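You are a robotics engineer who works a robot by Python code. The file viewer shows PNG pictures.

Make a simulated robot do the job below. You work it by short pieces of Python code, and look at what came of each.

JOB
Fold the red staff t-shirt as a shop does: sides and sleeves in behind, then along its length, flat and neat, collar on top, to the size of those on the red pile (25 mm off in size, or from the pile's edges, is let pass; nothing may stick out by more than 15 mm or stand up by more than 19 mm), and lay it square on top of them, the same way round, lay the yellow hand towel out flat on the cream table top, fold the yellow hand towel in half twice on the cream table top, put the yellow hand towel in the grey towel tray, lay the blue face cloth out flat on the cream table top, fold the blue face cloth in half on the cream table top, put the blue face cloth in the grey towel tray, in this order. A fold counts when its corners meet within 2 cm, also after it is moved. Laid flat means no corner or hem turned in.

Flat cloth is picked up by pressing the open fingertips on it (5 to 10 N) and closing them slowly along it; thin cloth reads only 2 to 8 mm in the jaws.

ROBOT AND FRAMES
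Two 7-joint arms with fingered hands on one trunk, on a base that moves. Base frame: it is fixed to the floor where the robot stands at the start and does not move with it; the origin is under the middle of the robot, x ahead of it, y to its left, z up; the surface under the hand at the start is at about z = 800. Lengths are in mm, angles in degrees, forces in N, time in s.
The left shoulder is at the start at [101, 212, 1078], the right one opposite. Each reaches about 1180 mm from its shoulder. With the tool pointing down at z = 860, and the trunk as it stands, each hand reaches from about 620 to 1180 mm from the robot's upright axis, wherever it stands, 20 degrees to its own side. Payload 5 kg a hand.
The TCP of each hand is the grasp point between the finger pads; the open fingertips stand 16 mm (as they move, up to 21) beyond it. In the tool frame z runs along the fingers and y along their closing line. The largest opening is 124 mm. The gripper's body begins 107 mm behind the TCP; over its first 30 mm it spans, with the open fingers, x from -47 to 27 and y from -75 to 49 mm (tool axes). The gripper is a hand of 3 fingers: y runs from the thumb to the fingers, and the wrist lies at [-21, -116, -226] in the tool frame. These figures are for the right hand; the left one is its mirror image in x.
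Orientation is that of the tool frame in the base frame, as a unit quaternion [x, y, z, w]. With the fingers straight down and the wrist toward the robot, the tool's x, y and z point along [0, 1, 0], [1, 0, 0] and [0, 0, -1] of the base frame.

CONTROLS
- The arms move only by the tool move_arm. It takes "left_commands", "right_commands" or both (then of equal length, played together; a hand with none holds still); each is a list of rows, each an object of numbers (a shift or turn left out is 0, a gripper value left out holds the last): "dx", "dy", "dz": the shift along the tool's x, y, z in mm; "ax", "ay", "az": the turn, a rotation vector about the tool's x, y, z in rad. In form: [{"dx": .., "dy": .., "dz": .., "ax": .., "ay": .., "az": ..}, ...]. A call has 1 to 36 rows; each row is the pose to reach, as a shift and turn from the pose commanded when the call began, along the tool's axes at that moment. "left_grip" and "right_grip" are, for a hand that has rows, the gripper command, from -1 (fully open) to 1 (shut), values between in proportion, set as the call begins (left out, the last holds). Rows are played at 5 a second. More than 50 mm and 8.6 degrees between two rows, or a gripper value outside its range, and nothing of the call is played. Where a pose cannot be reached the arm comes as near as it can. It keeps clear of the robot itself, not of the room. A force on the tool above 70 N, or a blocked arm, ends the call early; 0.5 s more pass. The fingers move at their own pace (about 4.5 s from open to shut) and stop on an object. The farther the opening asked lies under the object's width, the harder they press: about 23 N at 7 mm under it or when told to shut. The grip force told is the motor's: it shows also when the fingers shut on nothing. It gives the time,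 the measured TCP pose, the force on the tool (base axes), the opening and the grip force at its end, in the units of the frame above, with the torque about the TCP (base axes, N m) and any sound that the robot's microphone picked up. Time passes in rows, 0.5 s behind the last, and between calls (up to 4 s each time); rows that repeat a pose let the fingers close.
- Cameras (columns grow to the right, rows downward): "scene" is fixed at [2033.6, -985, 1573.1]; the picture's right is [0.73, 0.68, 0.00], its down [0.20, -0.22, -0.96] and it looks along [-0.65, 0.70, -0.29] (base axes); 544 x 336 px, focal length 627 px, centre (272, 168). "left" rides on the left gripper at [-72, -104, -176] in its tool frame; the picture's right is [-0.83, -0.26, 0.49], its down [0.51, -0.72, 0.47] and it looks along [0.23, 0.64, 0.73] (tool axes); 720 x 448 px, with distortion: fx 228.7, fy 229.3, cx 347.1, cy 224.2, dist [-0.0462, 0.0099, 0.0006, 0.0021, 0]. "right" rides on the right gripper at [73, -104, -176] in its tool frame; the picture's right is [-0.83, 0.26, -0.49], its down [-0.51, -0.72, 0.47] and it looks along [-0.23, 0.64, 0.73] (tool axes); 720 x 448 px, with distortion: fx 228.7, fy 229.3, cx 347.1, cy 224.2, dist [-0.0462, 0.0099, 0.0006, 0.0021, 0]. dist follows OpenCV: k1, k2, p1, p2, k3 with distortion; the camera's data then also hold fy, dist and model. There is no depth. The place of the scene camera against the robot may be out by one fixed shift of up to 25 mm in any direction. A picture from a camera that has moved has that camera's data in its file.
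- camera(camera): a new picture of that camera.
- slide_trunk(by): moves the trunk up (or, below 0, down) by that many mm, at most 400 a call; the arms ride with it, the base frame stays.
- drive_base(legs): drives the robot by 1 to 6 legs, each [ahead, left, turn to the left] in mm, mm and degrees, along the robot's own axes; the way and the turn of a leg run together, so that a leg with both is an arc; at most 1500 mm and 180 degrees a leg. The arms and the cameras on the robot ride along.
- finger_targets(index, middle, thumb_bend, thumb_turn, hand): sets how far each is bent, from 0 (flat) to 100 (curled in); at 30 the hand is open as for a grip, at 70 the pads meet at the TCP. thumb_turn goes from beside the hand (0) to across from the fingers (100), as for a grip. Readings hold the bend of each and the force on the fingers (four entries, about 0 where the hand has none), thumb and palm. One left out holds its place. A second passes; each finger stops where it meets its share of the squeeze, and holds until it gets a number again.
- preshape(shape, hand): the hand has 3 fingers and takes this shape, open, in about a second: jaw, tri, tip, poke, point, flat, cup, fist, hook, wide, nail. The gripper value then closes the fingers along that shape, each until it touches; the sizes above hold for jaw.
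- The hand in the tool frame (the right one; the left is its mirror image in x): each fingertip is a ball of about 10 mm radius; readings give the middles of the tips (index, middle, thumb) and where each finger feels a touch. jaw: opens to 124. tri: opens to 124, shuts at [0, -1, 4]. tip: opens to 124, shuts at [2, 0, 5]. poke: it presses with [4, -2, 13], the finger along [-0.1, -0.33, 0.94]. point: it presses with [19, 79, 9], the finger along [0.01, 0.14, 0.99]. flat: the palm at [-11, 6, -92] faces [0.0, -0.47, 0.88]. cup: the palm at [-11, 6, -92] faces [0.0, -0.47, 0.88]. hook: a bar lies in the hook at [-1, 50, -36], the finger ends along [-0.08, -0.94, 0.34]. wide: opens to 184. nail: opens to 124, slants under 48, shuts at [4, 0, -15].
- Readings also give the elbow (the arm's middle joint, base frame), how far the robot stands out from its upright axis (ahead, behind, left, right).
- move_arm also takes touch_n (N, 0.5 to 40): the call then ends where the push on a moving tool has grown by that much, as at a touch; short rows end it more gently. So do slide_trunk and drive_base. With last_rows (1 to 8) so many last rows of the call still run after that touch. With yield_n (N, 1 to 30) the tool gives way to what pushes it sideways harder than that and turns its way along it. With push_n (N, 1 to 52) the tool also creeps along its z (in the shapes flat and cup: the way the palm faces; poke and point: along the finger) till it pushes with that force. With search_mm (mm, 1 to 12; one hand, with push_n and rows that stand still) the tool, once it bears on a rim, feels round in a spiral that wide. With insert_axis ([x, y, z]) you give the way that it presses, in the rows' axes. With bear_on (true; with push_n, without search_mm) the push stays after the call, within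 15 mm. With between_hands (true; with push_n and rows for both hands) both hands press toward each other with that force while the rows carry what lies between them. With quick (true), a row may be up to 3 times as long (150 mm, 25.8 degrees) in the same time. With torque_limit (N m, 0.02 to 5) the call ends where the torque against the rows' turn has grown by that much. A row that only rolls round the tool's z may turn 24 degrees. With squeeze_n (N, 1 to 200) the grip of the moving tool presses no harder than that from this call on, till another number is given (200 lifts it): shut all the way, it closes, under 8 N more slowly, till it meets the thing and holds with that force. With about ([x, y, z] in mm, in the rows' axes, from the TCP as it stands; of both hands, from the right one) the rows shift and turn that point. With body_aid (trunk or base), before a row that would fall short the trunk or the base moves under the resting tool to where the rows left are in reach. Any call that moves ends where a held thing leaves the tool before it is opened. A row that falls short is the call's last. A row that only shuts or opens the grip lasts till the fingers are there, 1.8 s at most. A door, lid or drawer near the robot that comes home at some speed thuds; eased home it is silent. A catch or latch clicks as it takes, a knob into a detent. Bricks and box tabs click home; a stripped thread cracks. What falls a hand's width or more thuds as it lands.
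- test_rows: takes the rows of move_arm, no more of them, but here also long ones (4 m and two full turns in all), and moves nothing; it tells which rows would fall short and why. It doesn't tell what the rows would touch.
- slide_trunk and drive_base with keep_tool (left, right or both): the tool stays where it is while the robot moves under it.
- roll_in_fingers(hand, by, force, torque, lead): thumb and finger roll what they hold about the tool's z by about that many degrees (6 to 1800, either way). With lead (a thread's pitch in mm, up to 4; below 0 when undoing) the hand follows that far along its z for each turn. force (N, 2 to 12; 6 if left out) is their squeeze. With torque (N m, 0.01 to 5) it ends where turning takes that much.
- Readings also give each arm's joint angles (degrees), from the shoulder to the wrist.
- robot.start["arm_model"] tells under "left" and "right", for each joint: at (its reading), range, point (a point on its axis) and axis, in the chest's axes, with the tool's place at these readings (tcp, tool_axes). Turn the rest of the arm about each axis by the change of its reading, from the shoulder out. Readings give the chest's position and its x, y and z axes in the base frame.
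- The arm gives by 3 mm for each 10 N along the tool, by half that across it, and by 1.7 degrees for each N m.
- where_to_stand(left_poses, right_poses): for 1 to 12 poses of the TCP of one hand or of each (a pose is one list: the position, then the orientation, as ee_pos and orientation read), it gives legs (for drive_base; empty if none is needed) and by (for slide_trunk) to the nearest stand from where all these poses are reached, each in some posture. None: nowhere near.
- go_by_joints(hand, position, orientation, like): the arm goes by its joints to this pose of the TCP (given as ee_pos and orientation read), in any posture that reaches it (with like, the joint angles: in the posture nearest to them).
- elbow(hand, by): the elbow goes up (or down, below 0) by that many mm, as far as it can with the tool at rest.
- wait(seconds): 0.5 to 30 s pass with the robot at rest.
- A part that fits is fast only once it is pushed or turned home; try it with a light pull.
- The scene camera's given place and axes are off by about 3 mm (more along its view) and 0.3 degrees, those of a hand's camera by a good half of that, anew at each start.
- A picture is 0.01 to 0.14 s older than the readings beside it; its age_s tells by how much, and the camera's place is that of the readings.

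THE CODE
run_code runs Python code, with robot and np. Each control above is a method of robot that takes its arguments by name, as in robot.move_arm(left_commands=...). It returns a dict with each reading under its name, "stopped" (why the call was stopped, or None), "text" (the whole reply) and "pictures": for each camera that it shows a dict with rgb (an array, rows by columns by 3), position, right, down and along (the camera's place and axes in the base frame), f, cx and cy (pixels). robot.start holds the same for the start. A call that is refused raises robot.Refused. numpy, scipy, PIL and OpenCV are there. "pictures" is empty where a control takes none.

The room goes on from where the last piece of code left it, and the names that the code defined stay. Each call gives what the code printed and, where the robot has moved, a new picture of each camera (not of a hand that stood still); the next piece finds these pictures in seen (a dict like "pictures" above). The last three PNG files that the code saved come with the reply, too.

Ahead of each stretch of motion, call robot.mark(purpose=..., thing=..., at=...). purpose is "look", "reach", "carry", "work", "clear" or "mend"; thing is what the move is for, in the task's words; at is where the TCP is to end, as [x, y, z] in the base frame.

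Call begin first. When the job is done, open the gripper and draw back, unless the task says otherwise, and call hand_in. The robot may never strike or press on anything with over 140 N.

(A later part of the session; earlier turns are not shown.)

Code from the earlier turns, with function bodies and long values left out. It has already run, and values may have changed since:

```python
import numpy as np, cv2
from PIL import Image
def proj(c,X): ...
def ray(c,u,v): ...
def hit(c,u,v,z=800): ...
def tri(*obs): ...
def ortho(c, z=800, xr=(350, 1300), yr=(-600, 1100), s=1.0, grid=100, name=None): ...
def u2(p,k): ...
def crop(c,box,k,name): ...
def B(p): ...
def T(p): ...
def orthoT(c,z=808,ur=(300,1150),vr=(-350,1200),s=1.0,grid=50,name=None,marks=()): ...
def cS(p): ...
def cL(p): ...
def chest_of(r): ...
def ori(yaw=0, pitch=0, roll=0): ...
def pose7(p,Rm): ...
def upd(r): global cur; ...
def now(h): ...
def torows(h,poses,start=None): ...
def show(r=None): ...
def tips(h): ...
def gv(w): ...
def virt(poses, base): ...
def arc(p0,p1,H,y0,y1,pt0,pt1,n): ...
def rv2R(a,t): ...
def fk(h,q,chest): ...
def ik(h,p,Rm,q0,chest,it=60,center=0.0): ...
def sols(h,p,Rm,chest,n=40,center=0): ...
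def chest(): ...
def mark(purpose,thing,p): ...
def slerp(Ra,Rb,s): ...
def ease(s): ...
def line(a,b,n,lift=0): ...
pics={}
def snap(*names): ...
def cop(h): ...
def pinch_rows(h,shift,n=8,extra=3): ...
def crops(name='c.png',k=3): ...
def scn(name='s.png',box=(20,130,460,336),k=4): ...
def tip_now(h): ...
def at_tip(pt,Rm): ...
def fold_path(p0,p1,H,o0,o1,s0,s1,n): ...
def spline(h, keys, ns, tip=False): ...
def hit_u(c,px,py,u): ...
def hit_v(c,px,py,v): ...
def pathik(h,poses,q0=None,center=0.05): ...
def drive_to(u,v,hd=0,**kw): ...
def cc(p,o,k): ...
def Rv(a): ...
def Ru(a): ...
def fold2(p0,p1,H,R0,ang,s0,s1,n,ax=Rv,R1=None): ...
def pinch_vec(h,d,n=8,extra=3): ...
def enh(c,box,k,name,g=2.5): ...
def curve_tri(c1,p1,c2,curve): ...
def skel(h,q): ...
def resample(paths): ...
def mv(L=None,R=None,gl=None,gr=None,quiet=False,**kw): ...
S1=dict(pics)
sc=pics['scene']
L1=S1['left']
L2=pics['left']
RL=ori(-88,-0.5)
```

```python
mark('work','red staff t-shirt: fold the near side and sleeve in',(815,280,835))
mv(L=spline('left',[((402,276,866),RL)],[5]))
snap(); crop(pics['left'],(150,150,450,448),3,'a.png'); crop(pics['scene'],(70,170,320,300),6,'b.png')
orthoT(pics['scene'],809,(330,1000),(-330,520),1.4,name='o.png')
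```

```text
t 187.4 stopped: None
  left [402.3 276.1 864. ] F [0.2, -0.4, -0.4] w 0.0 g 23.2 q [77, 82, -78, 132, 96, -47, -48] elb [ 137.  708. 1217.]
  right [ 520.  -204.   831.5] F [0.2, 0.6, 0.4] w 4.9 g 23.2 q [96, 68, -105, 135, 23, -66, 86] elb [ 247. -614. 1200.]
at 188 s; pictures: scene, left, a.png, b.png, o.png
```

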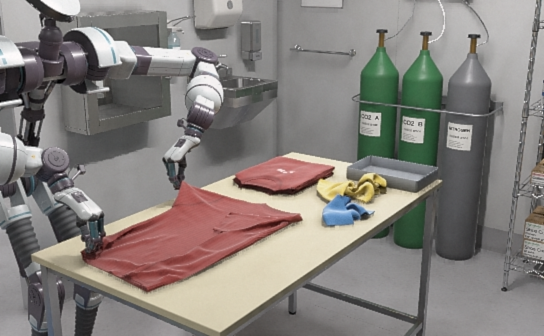

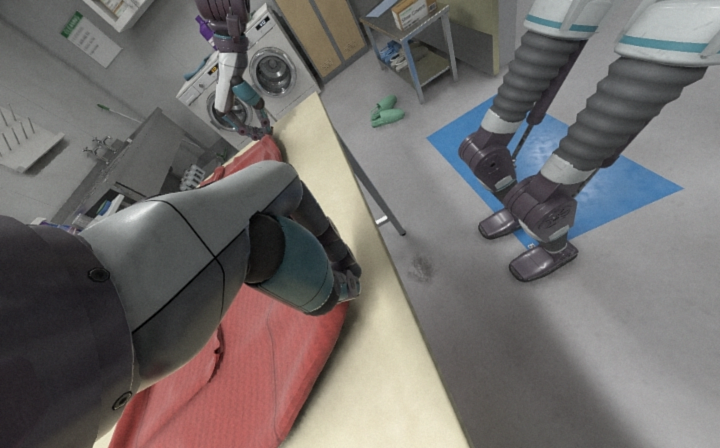

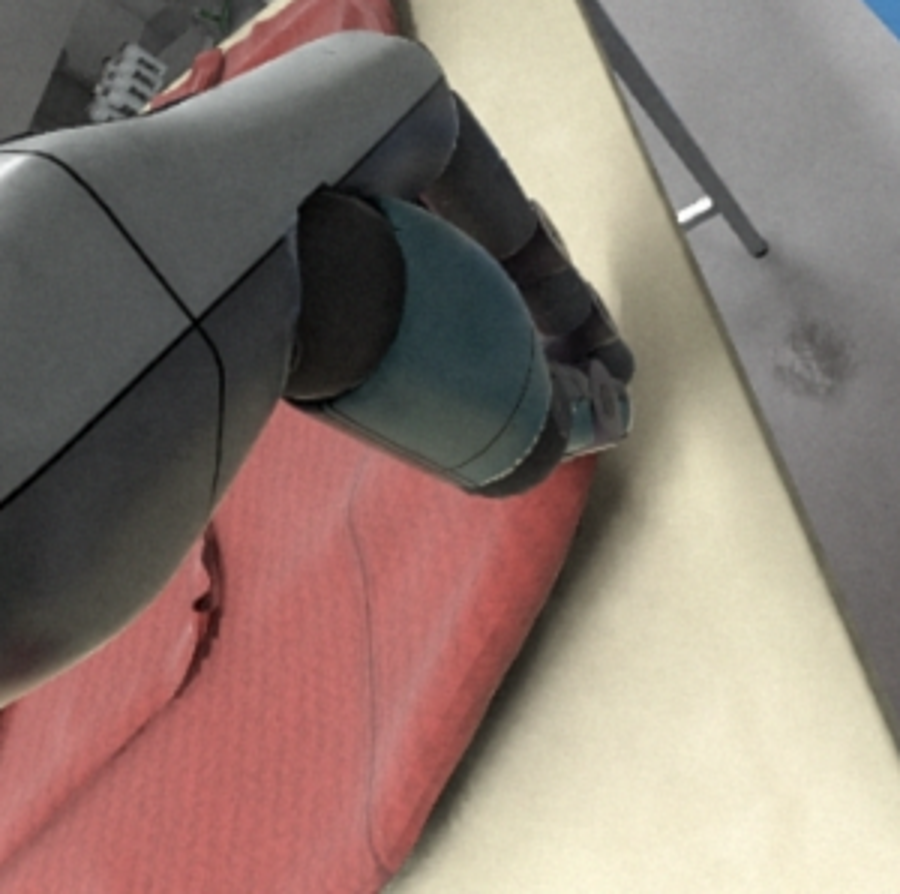

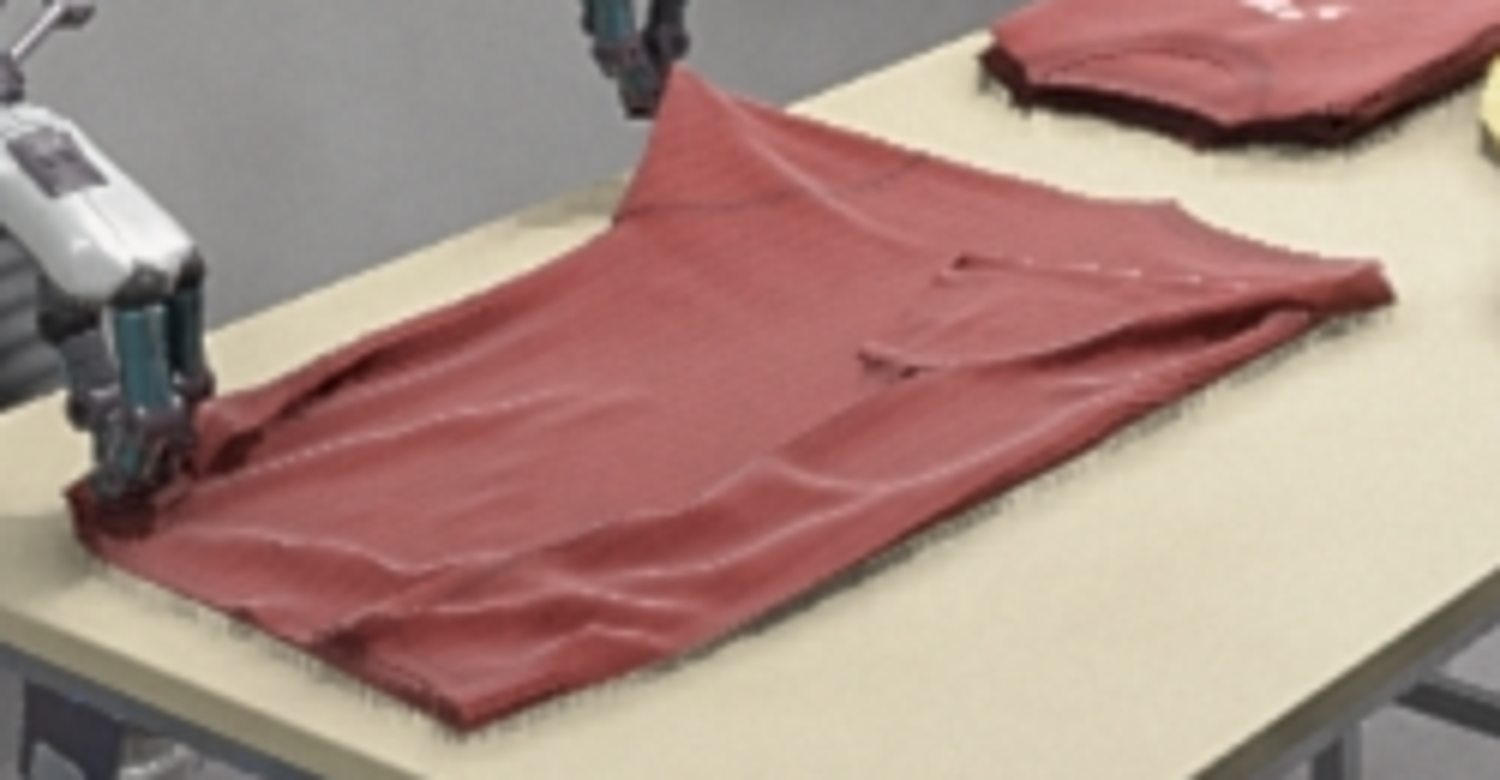

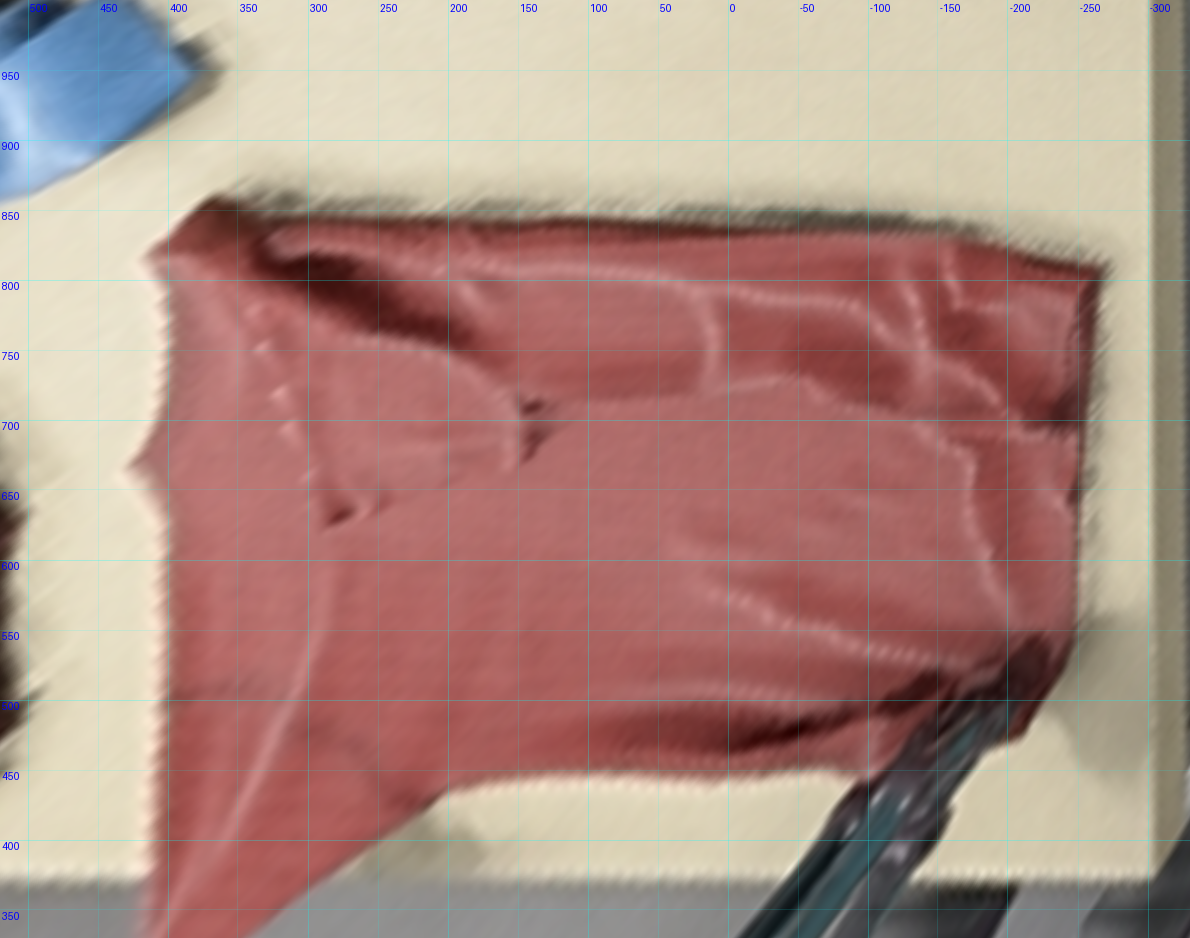

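```python
RR=now('right')[1]
def arc(c,r,phi,v,zr=1.0): return np.array([c-r*np.cos(np.radians(phi)),v,809+zr*r*np.sin(np.radians(phi))])
def nearfold(ph):
    s=ph/180
    Lp=arc(598,202-14*min(1,ph/90),ph,277+3*s); Lp[2]+=14*max(0,2*s-1)
    Rp=arc(578,58+4*s,ph,-204-3*s,0.85); Rp[2]+=10+8*s
    return at_tip(Lp,Rv(35*max(0,(ph-13)/167))@RL),at_tip(Rp,RR)
phs=13+(100-13)*ease(np.linspace(0,1,13)[1:])
PL,PR=zip(*[nearfold(p) for p in phs]); PL=list(PL);PR=list(PR)
allp=[nearfold(p) for p in np.linspace(13,180,16)]
for a,x in zip(allp,pathik('left',[a[0] for a in allp])): print(a[0][0].round(0),a[1][0].round(0),x)
t=robot.test_rows(left_commands=torows('left',[a[0] for a in allp]),right_commands=torows('right',[a[1] for a in allp])); print(t['text'])
```

```text
[403. 277. 866.] [ 521. -204.  843.] ([76, 82, -77, 132, 97, -48, -49], np.float64(0.0), [136.0, 708.0, 1216.0])
[418. 277. 902.] [ 525. -204.  852.] ([78, 81, -73, 131, 102, -54, -48], np.float64(0.0), [145.0, 706.0, 1217.0])
[439. 277. 934.] [ 530. -205.  861.] ([80, 79, -70, 128, 106, -60, -47], np.float64(0.0), [162.0, 702.0, 1213.0])
[465. 278. 962.] [ 537. -205.  869.] ([82, 75, -67, 124, 110, -66, -45], np.float64(0.0), [186.0, 694.0, 1206.0])
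[496. 278. 984.] [ 546. -205.  876.] ([85, 71, -65, 119, 112, -71, -44], np.float64(0.0), [216.0, 683.0, 1198.0])
[531. 278. 999.] [ 556. -205.  881.] ([87, 67, -64, 113, 114, -76, -44], np.float64(0.0), [248.0, 668.0, 1189.0])
[ 567.  278. 1007.] [ 567. -205.  885.] ([89, 63, -64, 106, 115, -81, -44], np.float64(0.0), [280.0, 649.0, 1182.0])
[ 604.  278. 1009.] [ 579. -206.  886.] ([90, 58, -64, 98, 116, -84, -45], np.float64(0.0), [312.0, 628.0, 1176.0])
[ 641.  279. 1006.] [ 591. -206.  886.] ([92, 54, -65, 90, 116, -88, -47], np.float64(0.0), [343.0, 604.0, 1173.0])
[676. 279. 997.] [ 602. -206.  883.] ([94, 49, -67, 81, 116, -91, -50], np.float64(0.0), [372.0, 578.0, 1170.0])
[709. 279. 981.] [ 612. -206.  879.] ([95, 44, -68, 72, 116, -94, -53], np.float64(0.0), [399.0, 548.0, 1167.0])
[737. 279. 959.] [ 621. -206.  873.] ([96, 39, -70, 62, 116, -96, -57], np.float64(0.0), [425.0, 515.0, 1162.0])
[761. 279. 932.] [ 629. -206.  866.] ([96, 34, -71, 51, 116, -99, -61], np.float64(0.0), [448.0, 477.0, 1157.0])
[778. 280. 901.] [ 635. -207.  858.] ([96, 28, -72, 38, 114, -102, -67], np.float64(0.0), [470.0, 431.0, 1150.0])
[789. 280. 868.] [ 639. -207.  849.] ([97, 18, -72, 19, 111, -106, -76], np.float64(0.1), [495.0, 358.0, 1147.0])
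[793. 280. 833.] [ 640. -207.  839.] ([94, 18, -67, 19, 107, -106, -75], np.float64(18.0), [507.0, 301.0, 1147.0])
left hand would fall short: row 16 (row 16: the arm is stretched; short by 30.0 mm and 2.0 degrees; the last pose is in reach with the trunk moved by -50.0 mm; with body_aid the robot looks for a place from which the rows are in reach)
left fingertips at the last pose, as now bent (base frame): [[746.0, 373.0, 831.0], [763.0, 375.0, 818.0], [750.0, 386.0, 828.0]]
right fingertips at the last pose, as now bent (base frame): [[673.0, -115.0, 835.0], [672.0, -140.0, 837.0], [656.0, -124.0, 839.0]]
at 188 s; pictures: scene
```

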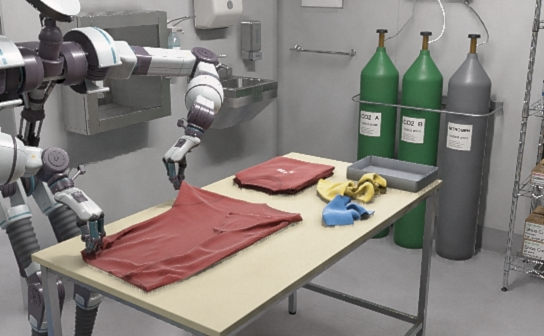

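```python
def nearfold(ph):
    s=ph/180
    Lp=arc(598,202-14*min(1,ph/90),ph,277+3*s); Lp[2]+=14*max(0,2*s-1)
    Rp=arc(578,58+4*s,ph,-204-3*s,0.8); Rp[2]+=2+14*s
    return at_tip(Lp,Rv(20*max(0,(ph-13)/167))@RL),at_tip(Rp,RR)
allp=[nearfold(p) for p in np.linspace(13,180,16)]
print(pathik('left',[a[0] for a in allp])[-1])
phs=13+(105-13)*ease(np.linspace(0,1,14)[1:])
PL,PR=zip(*[nearfold(p) for p in phs]); PL=list(PL);PR=list(PR)
mv(L=PL,R=PR)
snap(); crop(pics['scene'],(70,130,320,300),6,'b.png')
I=Image.new('RGB',(1440,448)); I.paste(Image.fromarray(pics['left']['rgb']),(0,0)); I.paste(Image.fromarray(pics['right']['rgb']),(720,0)); I.save('h.png')
```

```text
([91, 30, -68, 43, 108, -91, -72], np.float64(0.0), [450.0, 447.0, 1115.0])
t 192.1 stopped: None
  left [ 649.3  278.1 1004. ] F [-0.4, -0.6, -0.6] w 0.0 g 22.7 q [95, 56, -70, 94, 115, -80, -50] elb [ 330.  620. 1190.]
  right [ 593.3 -205.7  878.6] F [0.2, 0.8, 0.5] w 4.9 g 23.0 q [103, 65, -102, 129, 34, -65, 80] elb [ 275. -602. 1220.]
at 192 s; pictures: scene, right, left, b.png, h.png
```

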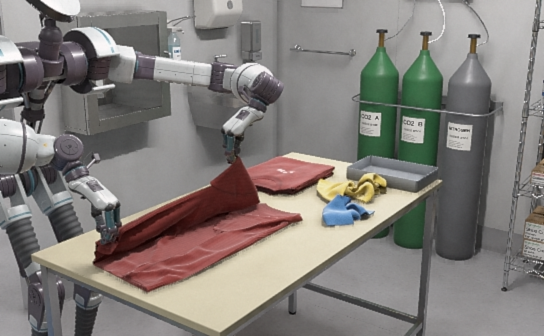

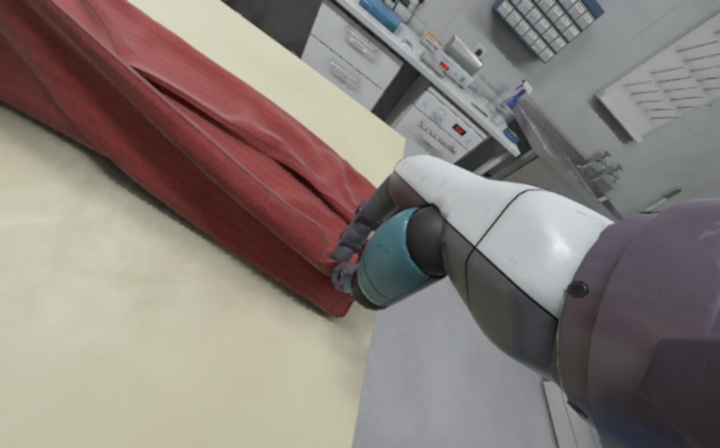

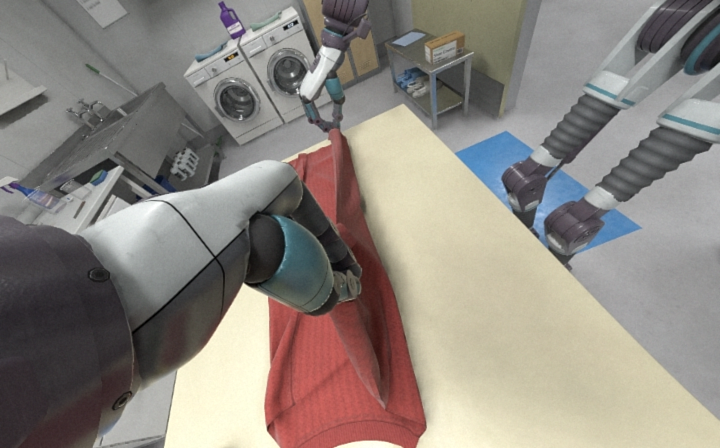

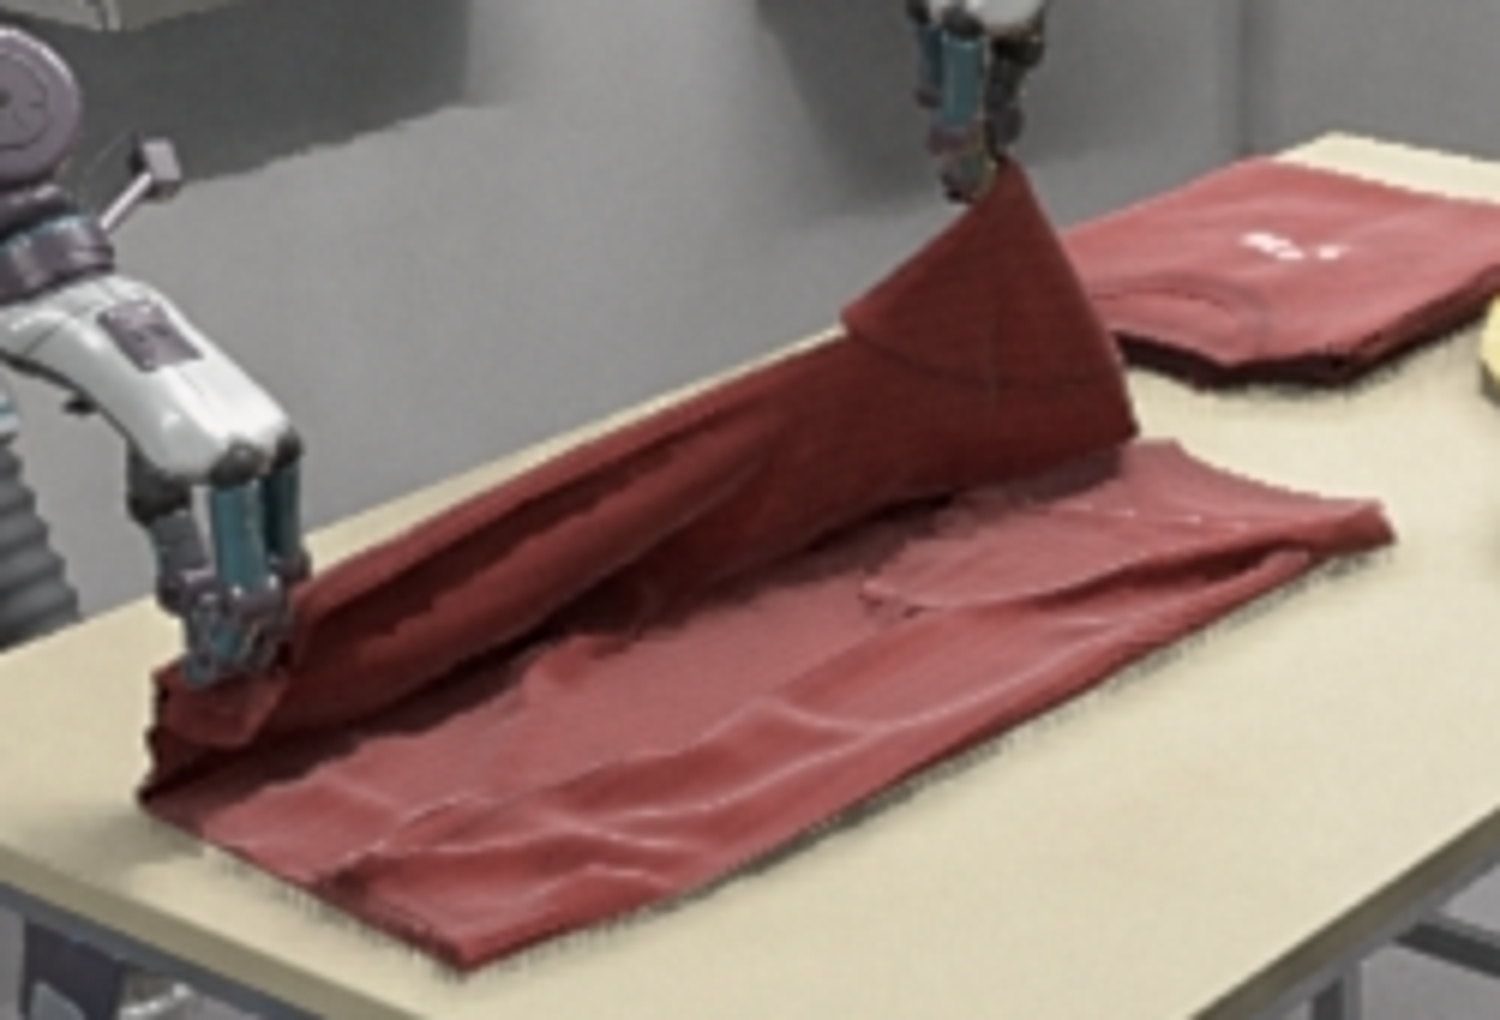

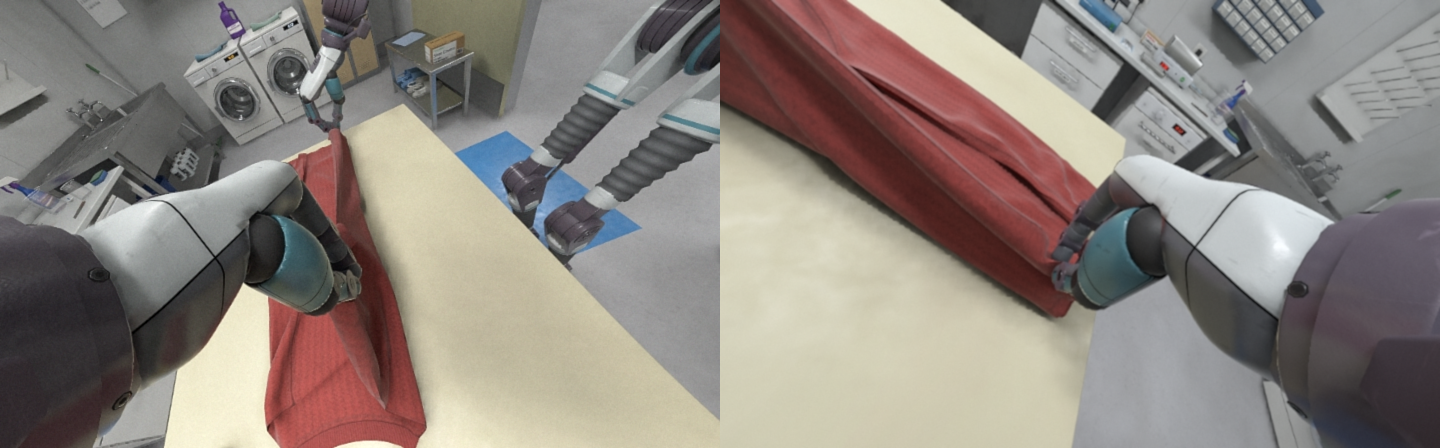

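```python
orthoT(pics['left'],809,(480,950),(-300,480),1.7,name='a.png')
orthoT(pics['right'],809,(480,950),(-300,480),1.7,name='b.png')
crop(pics['left'],(250,110,450,448),4,'c.png')
```

```text
at 192 s; pictures: a.png, b.png, c.png
```

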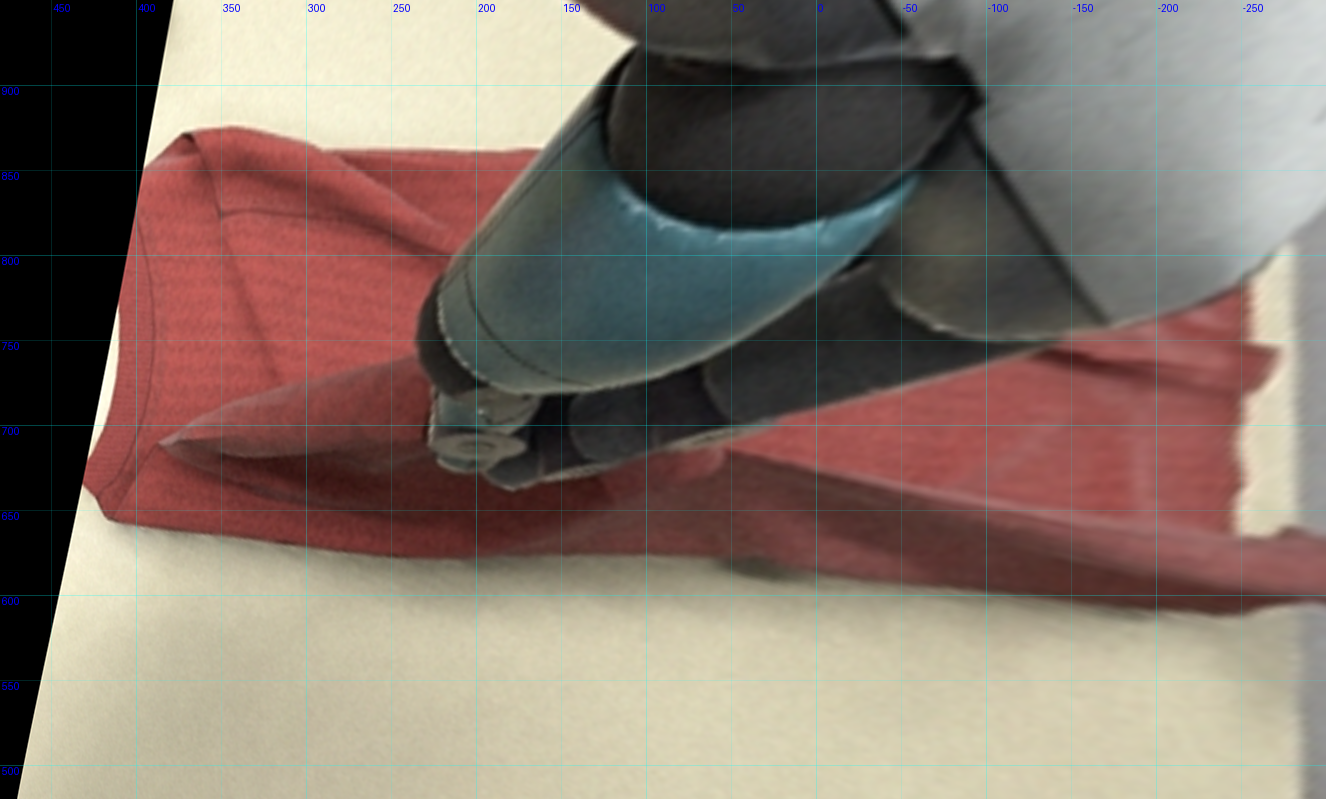

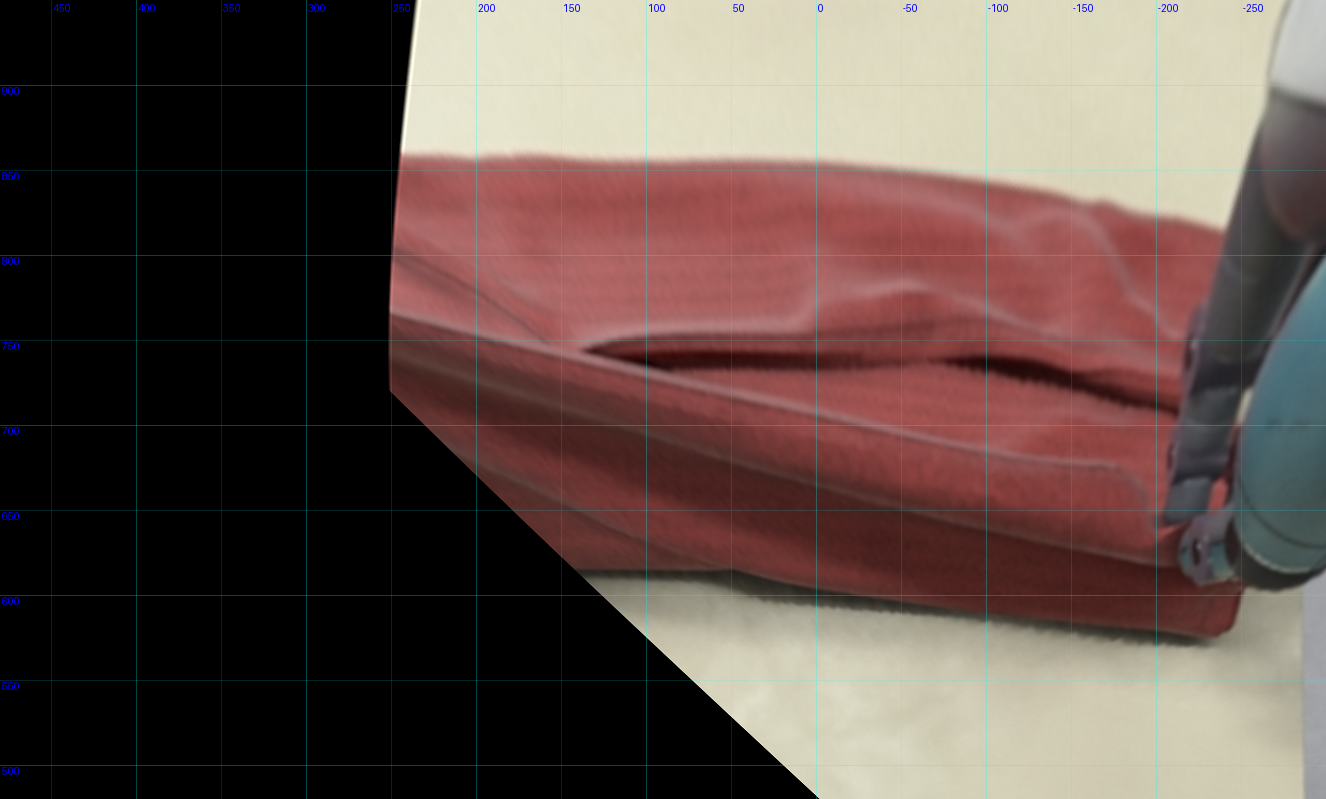

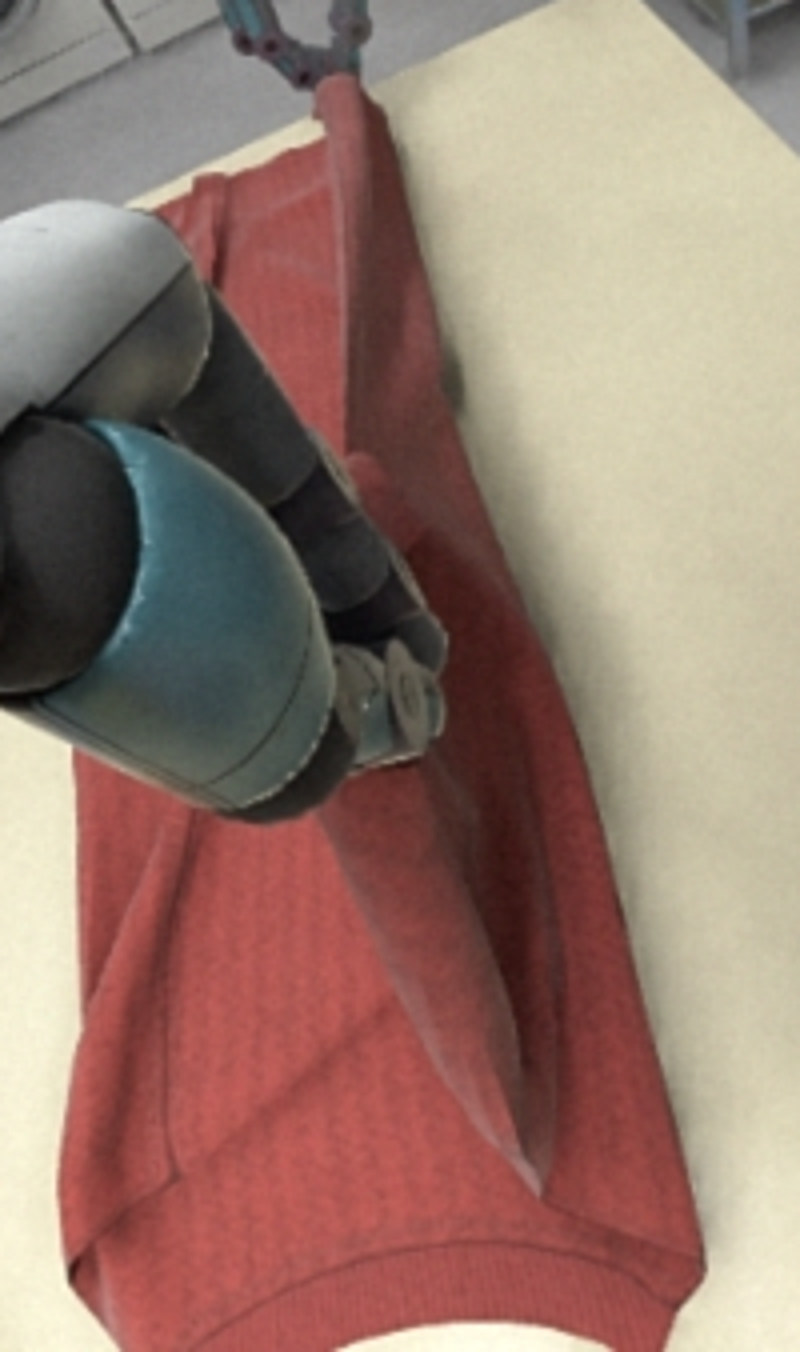

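```python
kl=[at_tip((612,278,970),Rv(12)@RL),at_tip((655,278,952),Rv(18)@RL),at_tip((700,279,912),Rv(24)@RL),at_tip((726,279,868),Rv(30)@RL)]
kr=[at_tip((593,-206,866),RR),at_tip((603,-206,862),RR),at_tip((616,-206,853),RR),at_tip((626,-206,841),RR)]
PL=spline('left',kl,[4,3,3,4]); PR=spline('right',kr,[4,3,3,4])
print(pathik('left',PL)[-1])
mv(L=PL,R=PR)
snap(); crop(pics['scene'],(70,130,320,300),6,'c.png')
orthoT(pics['left'],809,(480,950),(-300,480),1.7,name='a.png')
orthoT(pics['right'],809,(480,950),(-300,480),1.7,name='b.png')
```

```text
([91, 35, -71, 54, 115, -97, -61], np.float64(0.0), [432.0, 488.0, 1127.0])
t 195.5 stopped: None
  left [731.9 278.2 878.8] F [-0.2, 0.3, -0.4] w 0.0 g 22.9 q [93, 36, -76, 54, 118, -95, -62] elb [ 435.  489. 1138.]
  right [ 626.7 -205.4  853.3] F [-0.1, 0.5, 0.4] w 4.9 g 22.7 q [101, 62, -101, 123, 34, -62, 78] elb [ 293. -590. 1208.]
at 196 s; pictures: scene, right, left, c.png, a.png, b.png
```

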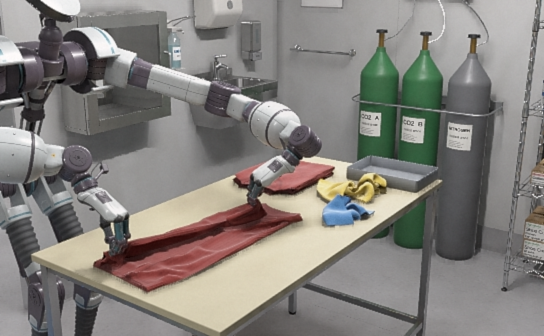

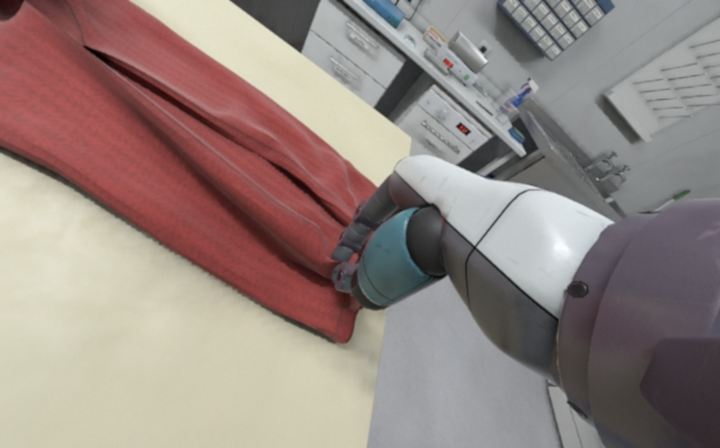

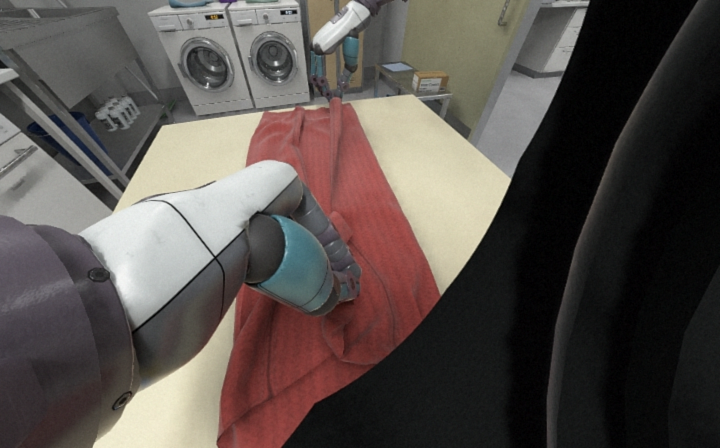

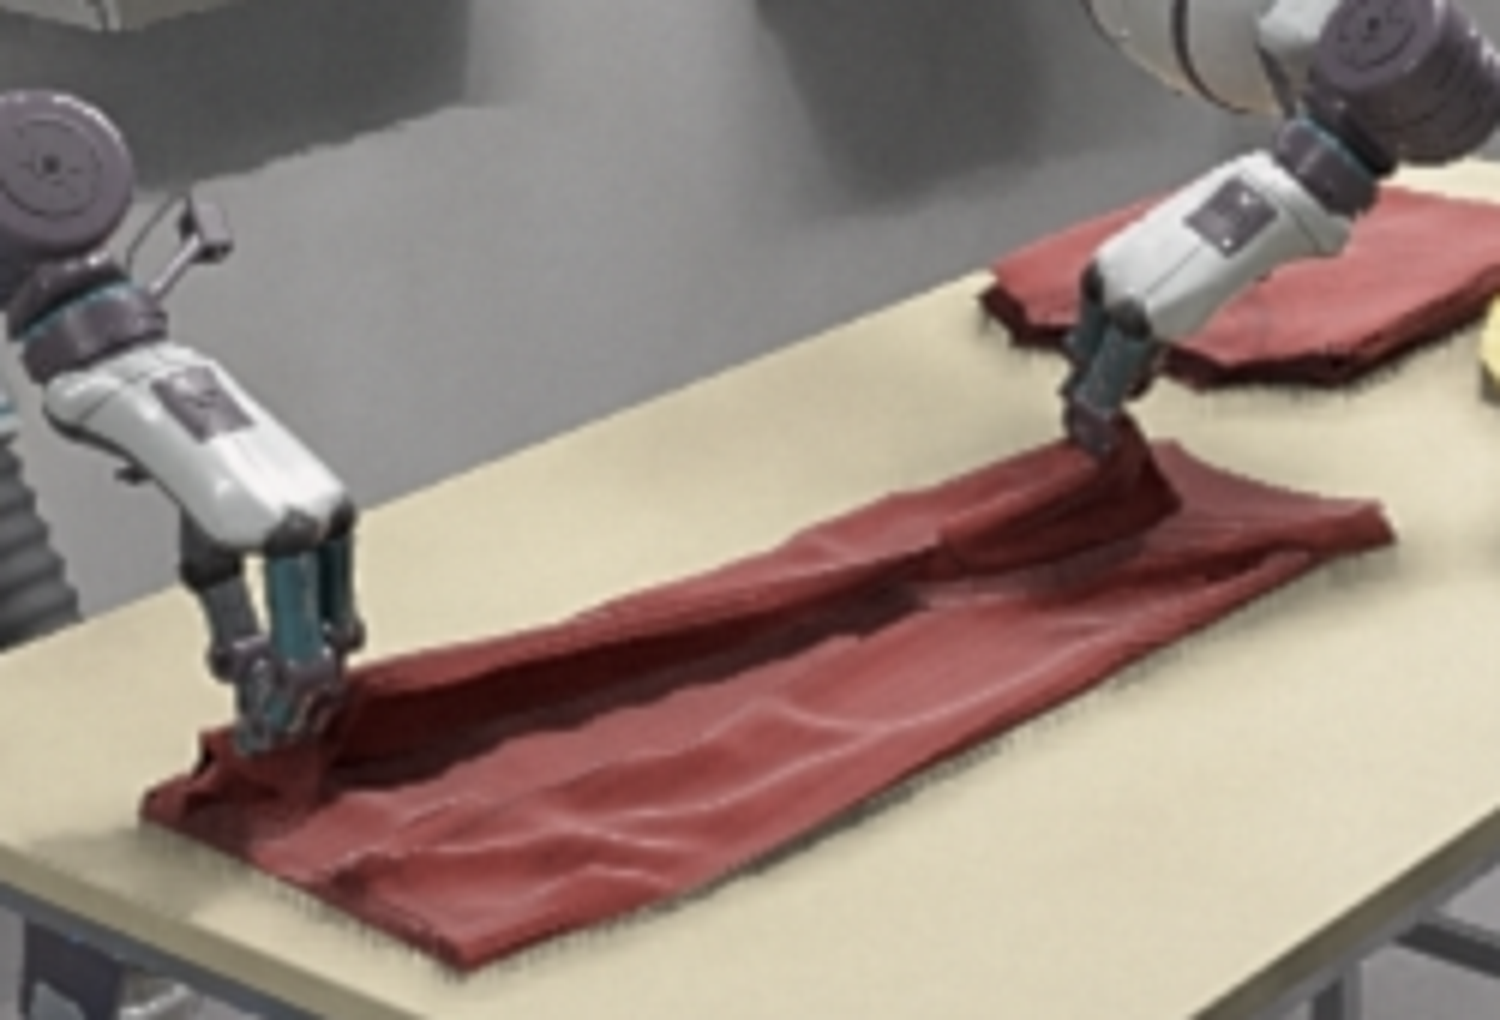

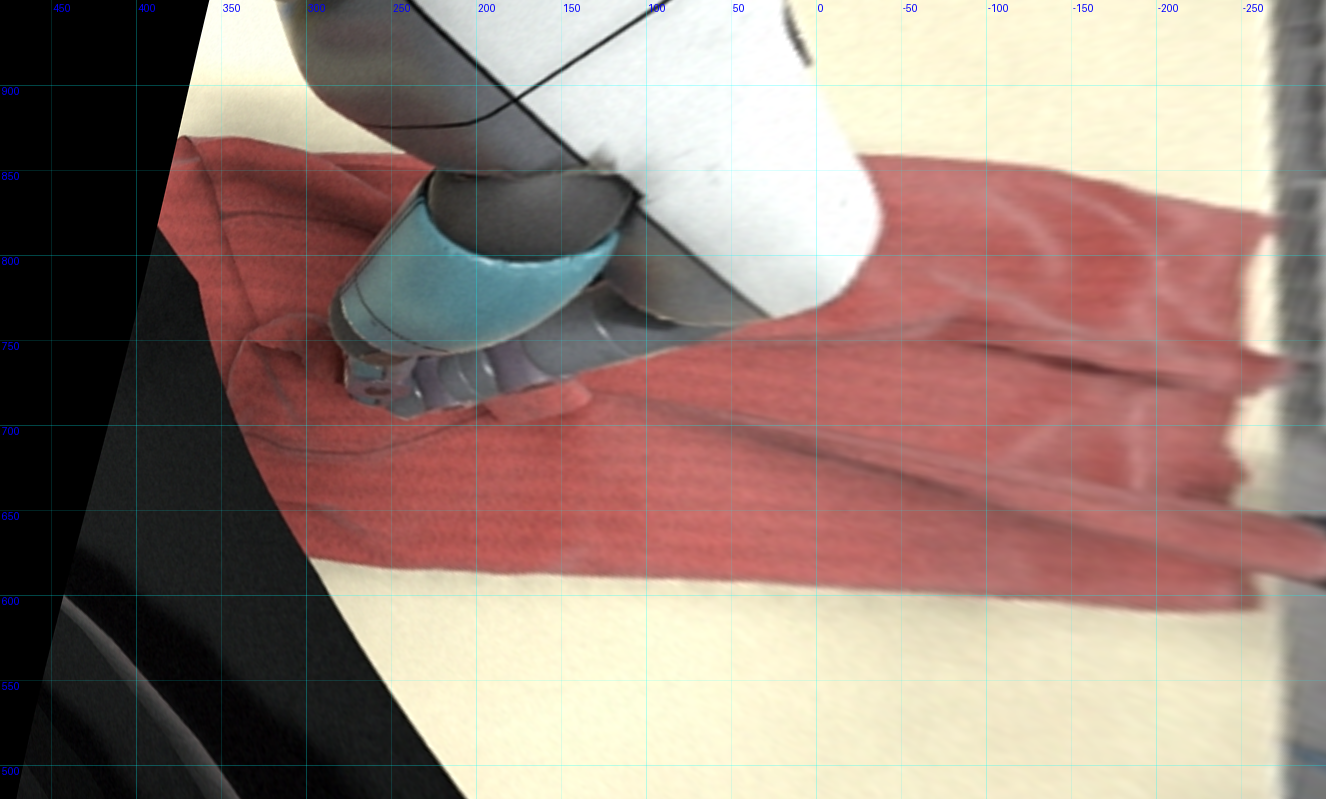

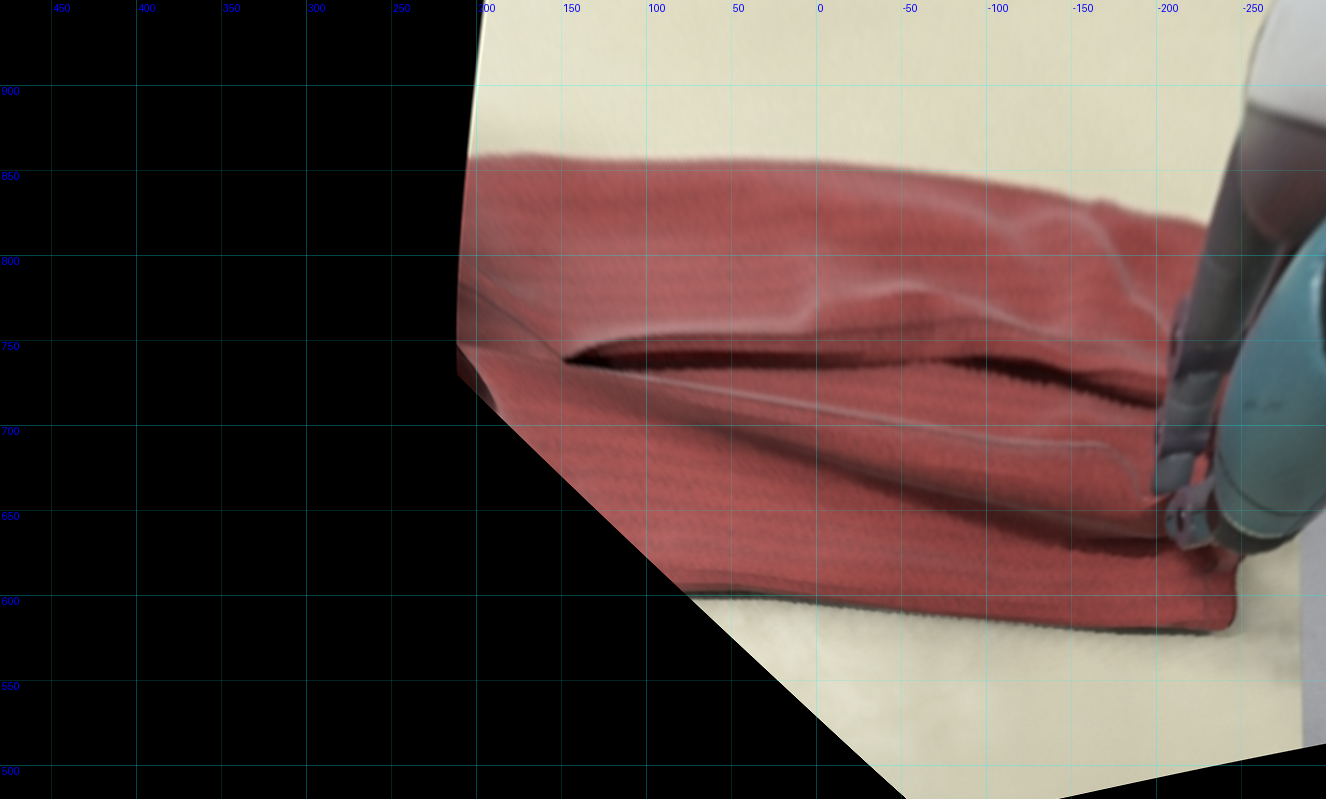

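```python
kl=[at_tip((775,279,850),Rv(22)@RL)]
kr=[at_tip((641,-206,828),RR)]
PL=spline('left',kl,[5]); PR=spline('right',kr,[5])
print(pathik('left',PL)[-1])
mv(L=PL,R=PR)
snap(); crop(pics['scene'],(70,130,320,300),6,'c.png')
orthoT(pics['left'],809,(480,950),(-300,480),1.7,name='a.png')
orthoT(pics['right'],809,(480,950),(-300,480),1.7,name='b.png')
```

```text
([92, 32, -70, 47, 111, -93, -69], np.float64(0.0), [447.0, 462.0, 1127.0])
t 197.3 stopped: None
  left [780.3 279.5 861.3] F [-1.0, -0.4, 0.0] w 0.0 g 23.6 q [94, 32, -74, 48, 114, -91, -69] elb [ 449.  467. 1137.]
  right [ 640.8 -205.9  839.6] F [0.0, 1.0, 0.4] w 4.9 g 23.0 q [101, 61, -103, 120, 34, -60, 79] elb [ 303. -584. 1206.]
at 197 s; pictures: scene, right, left, c.png, a.png, b.png
```

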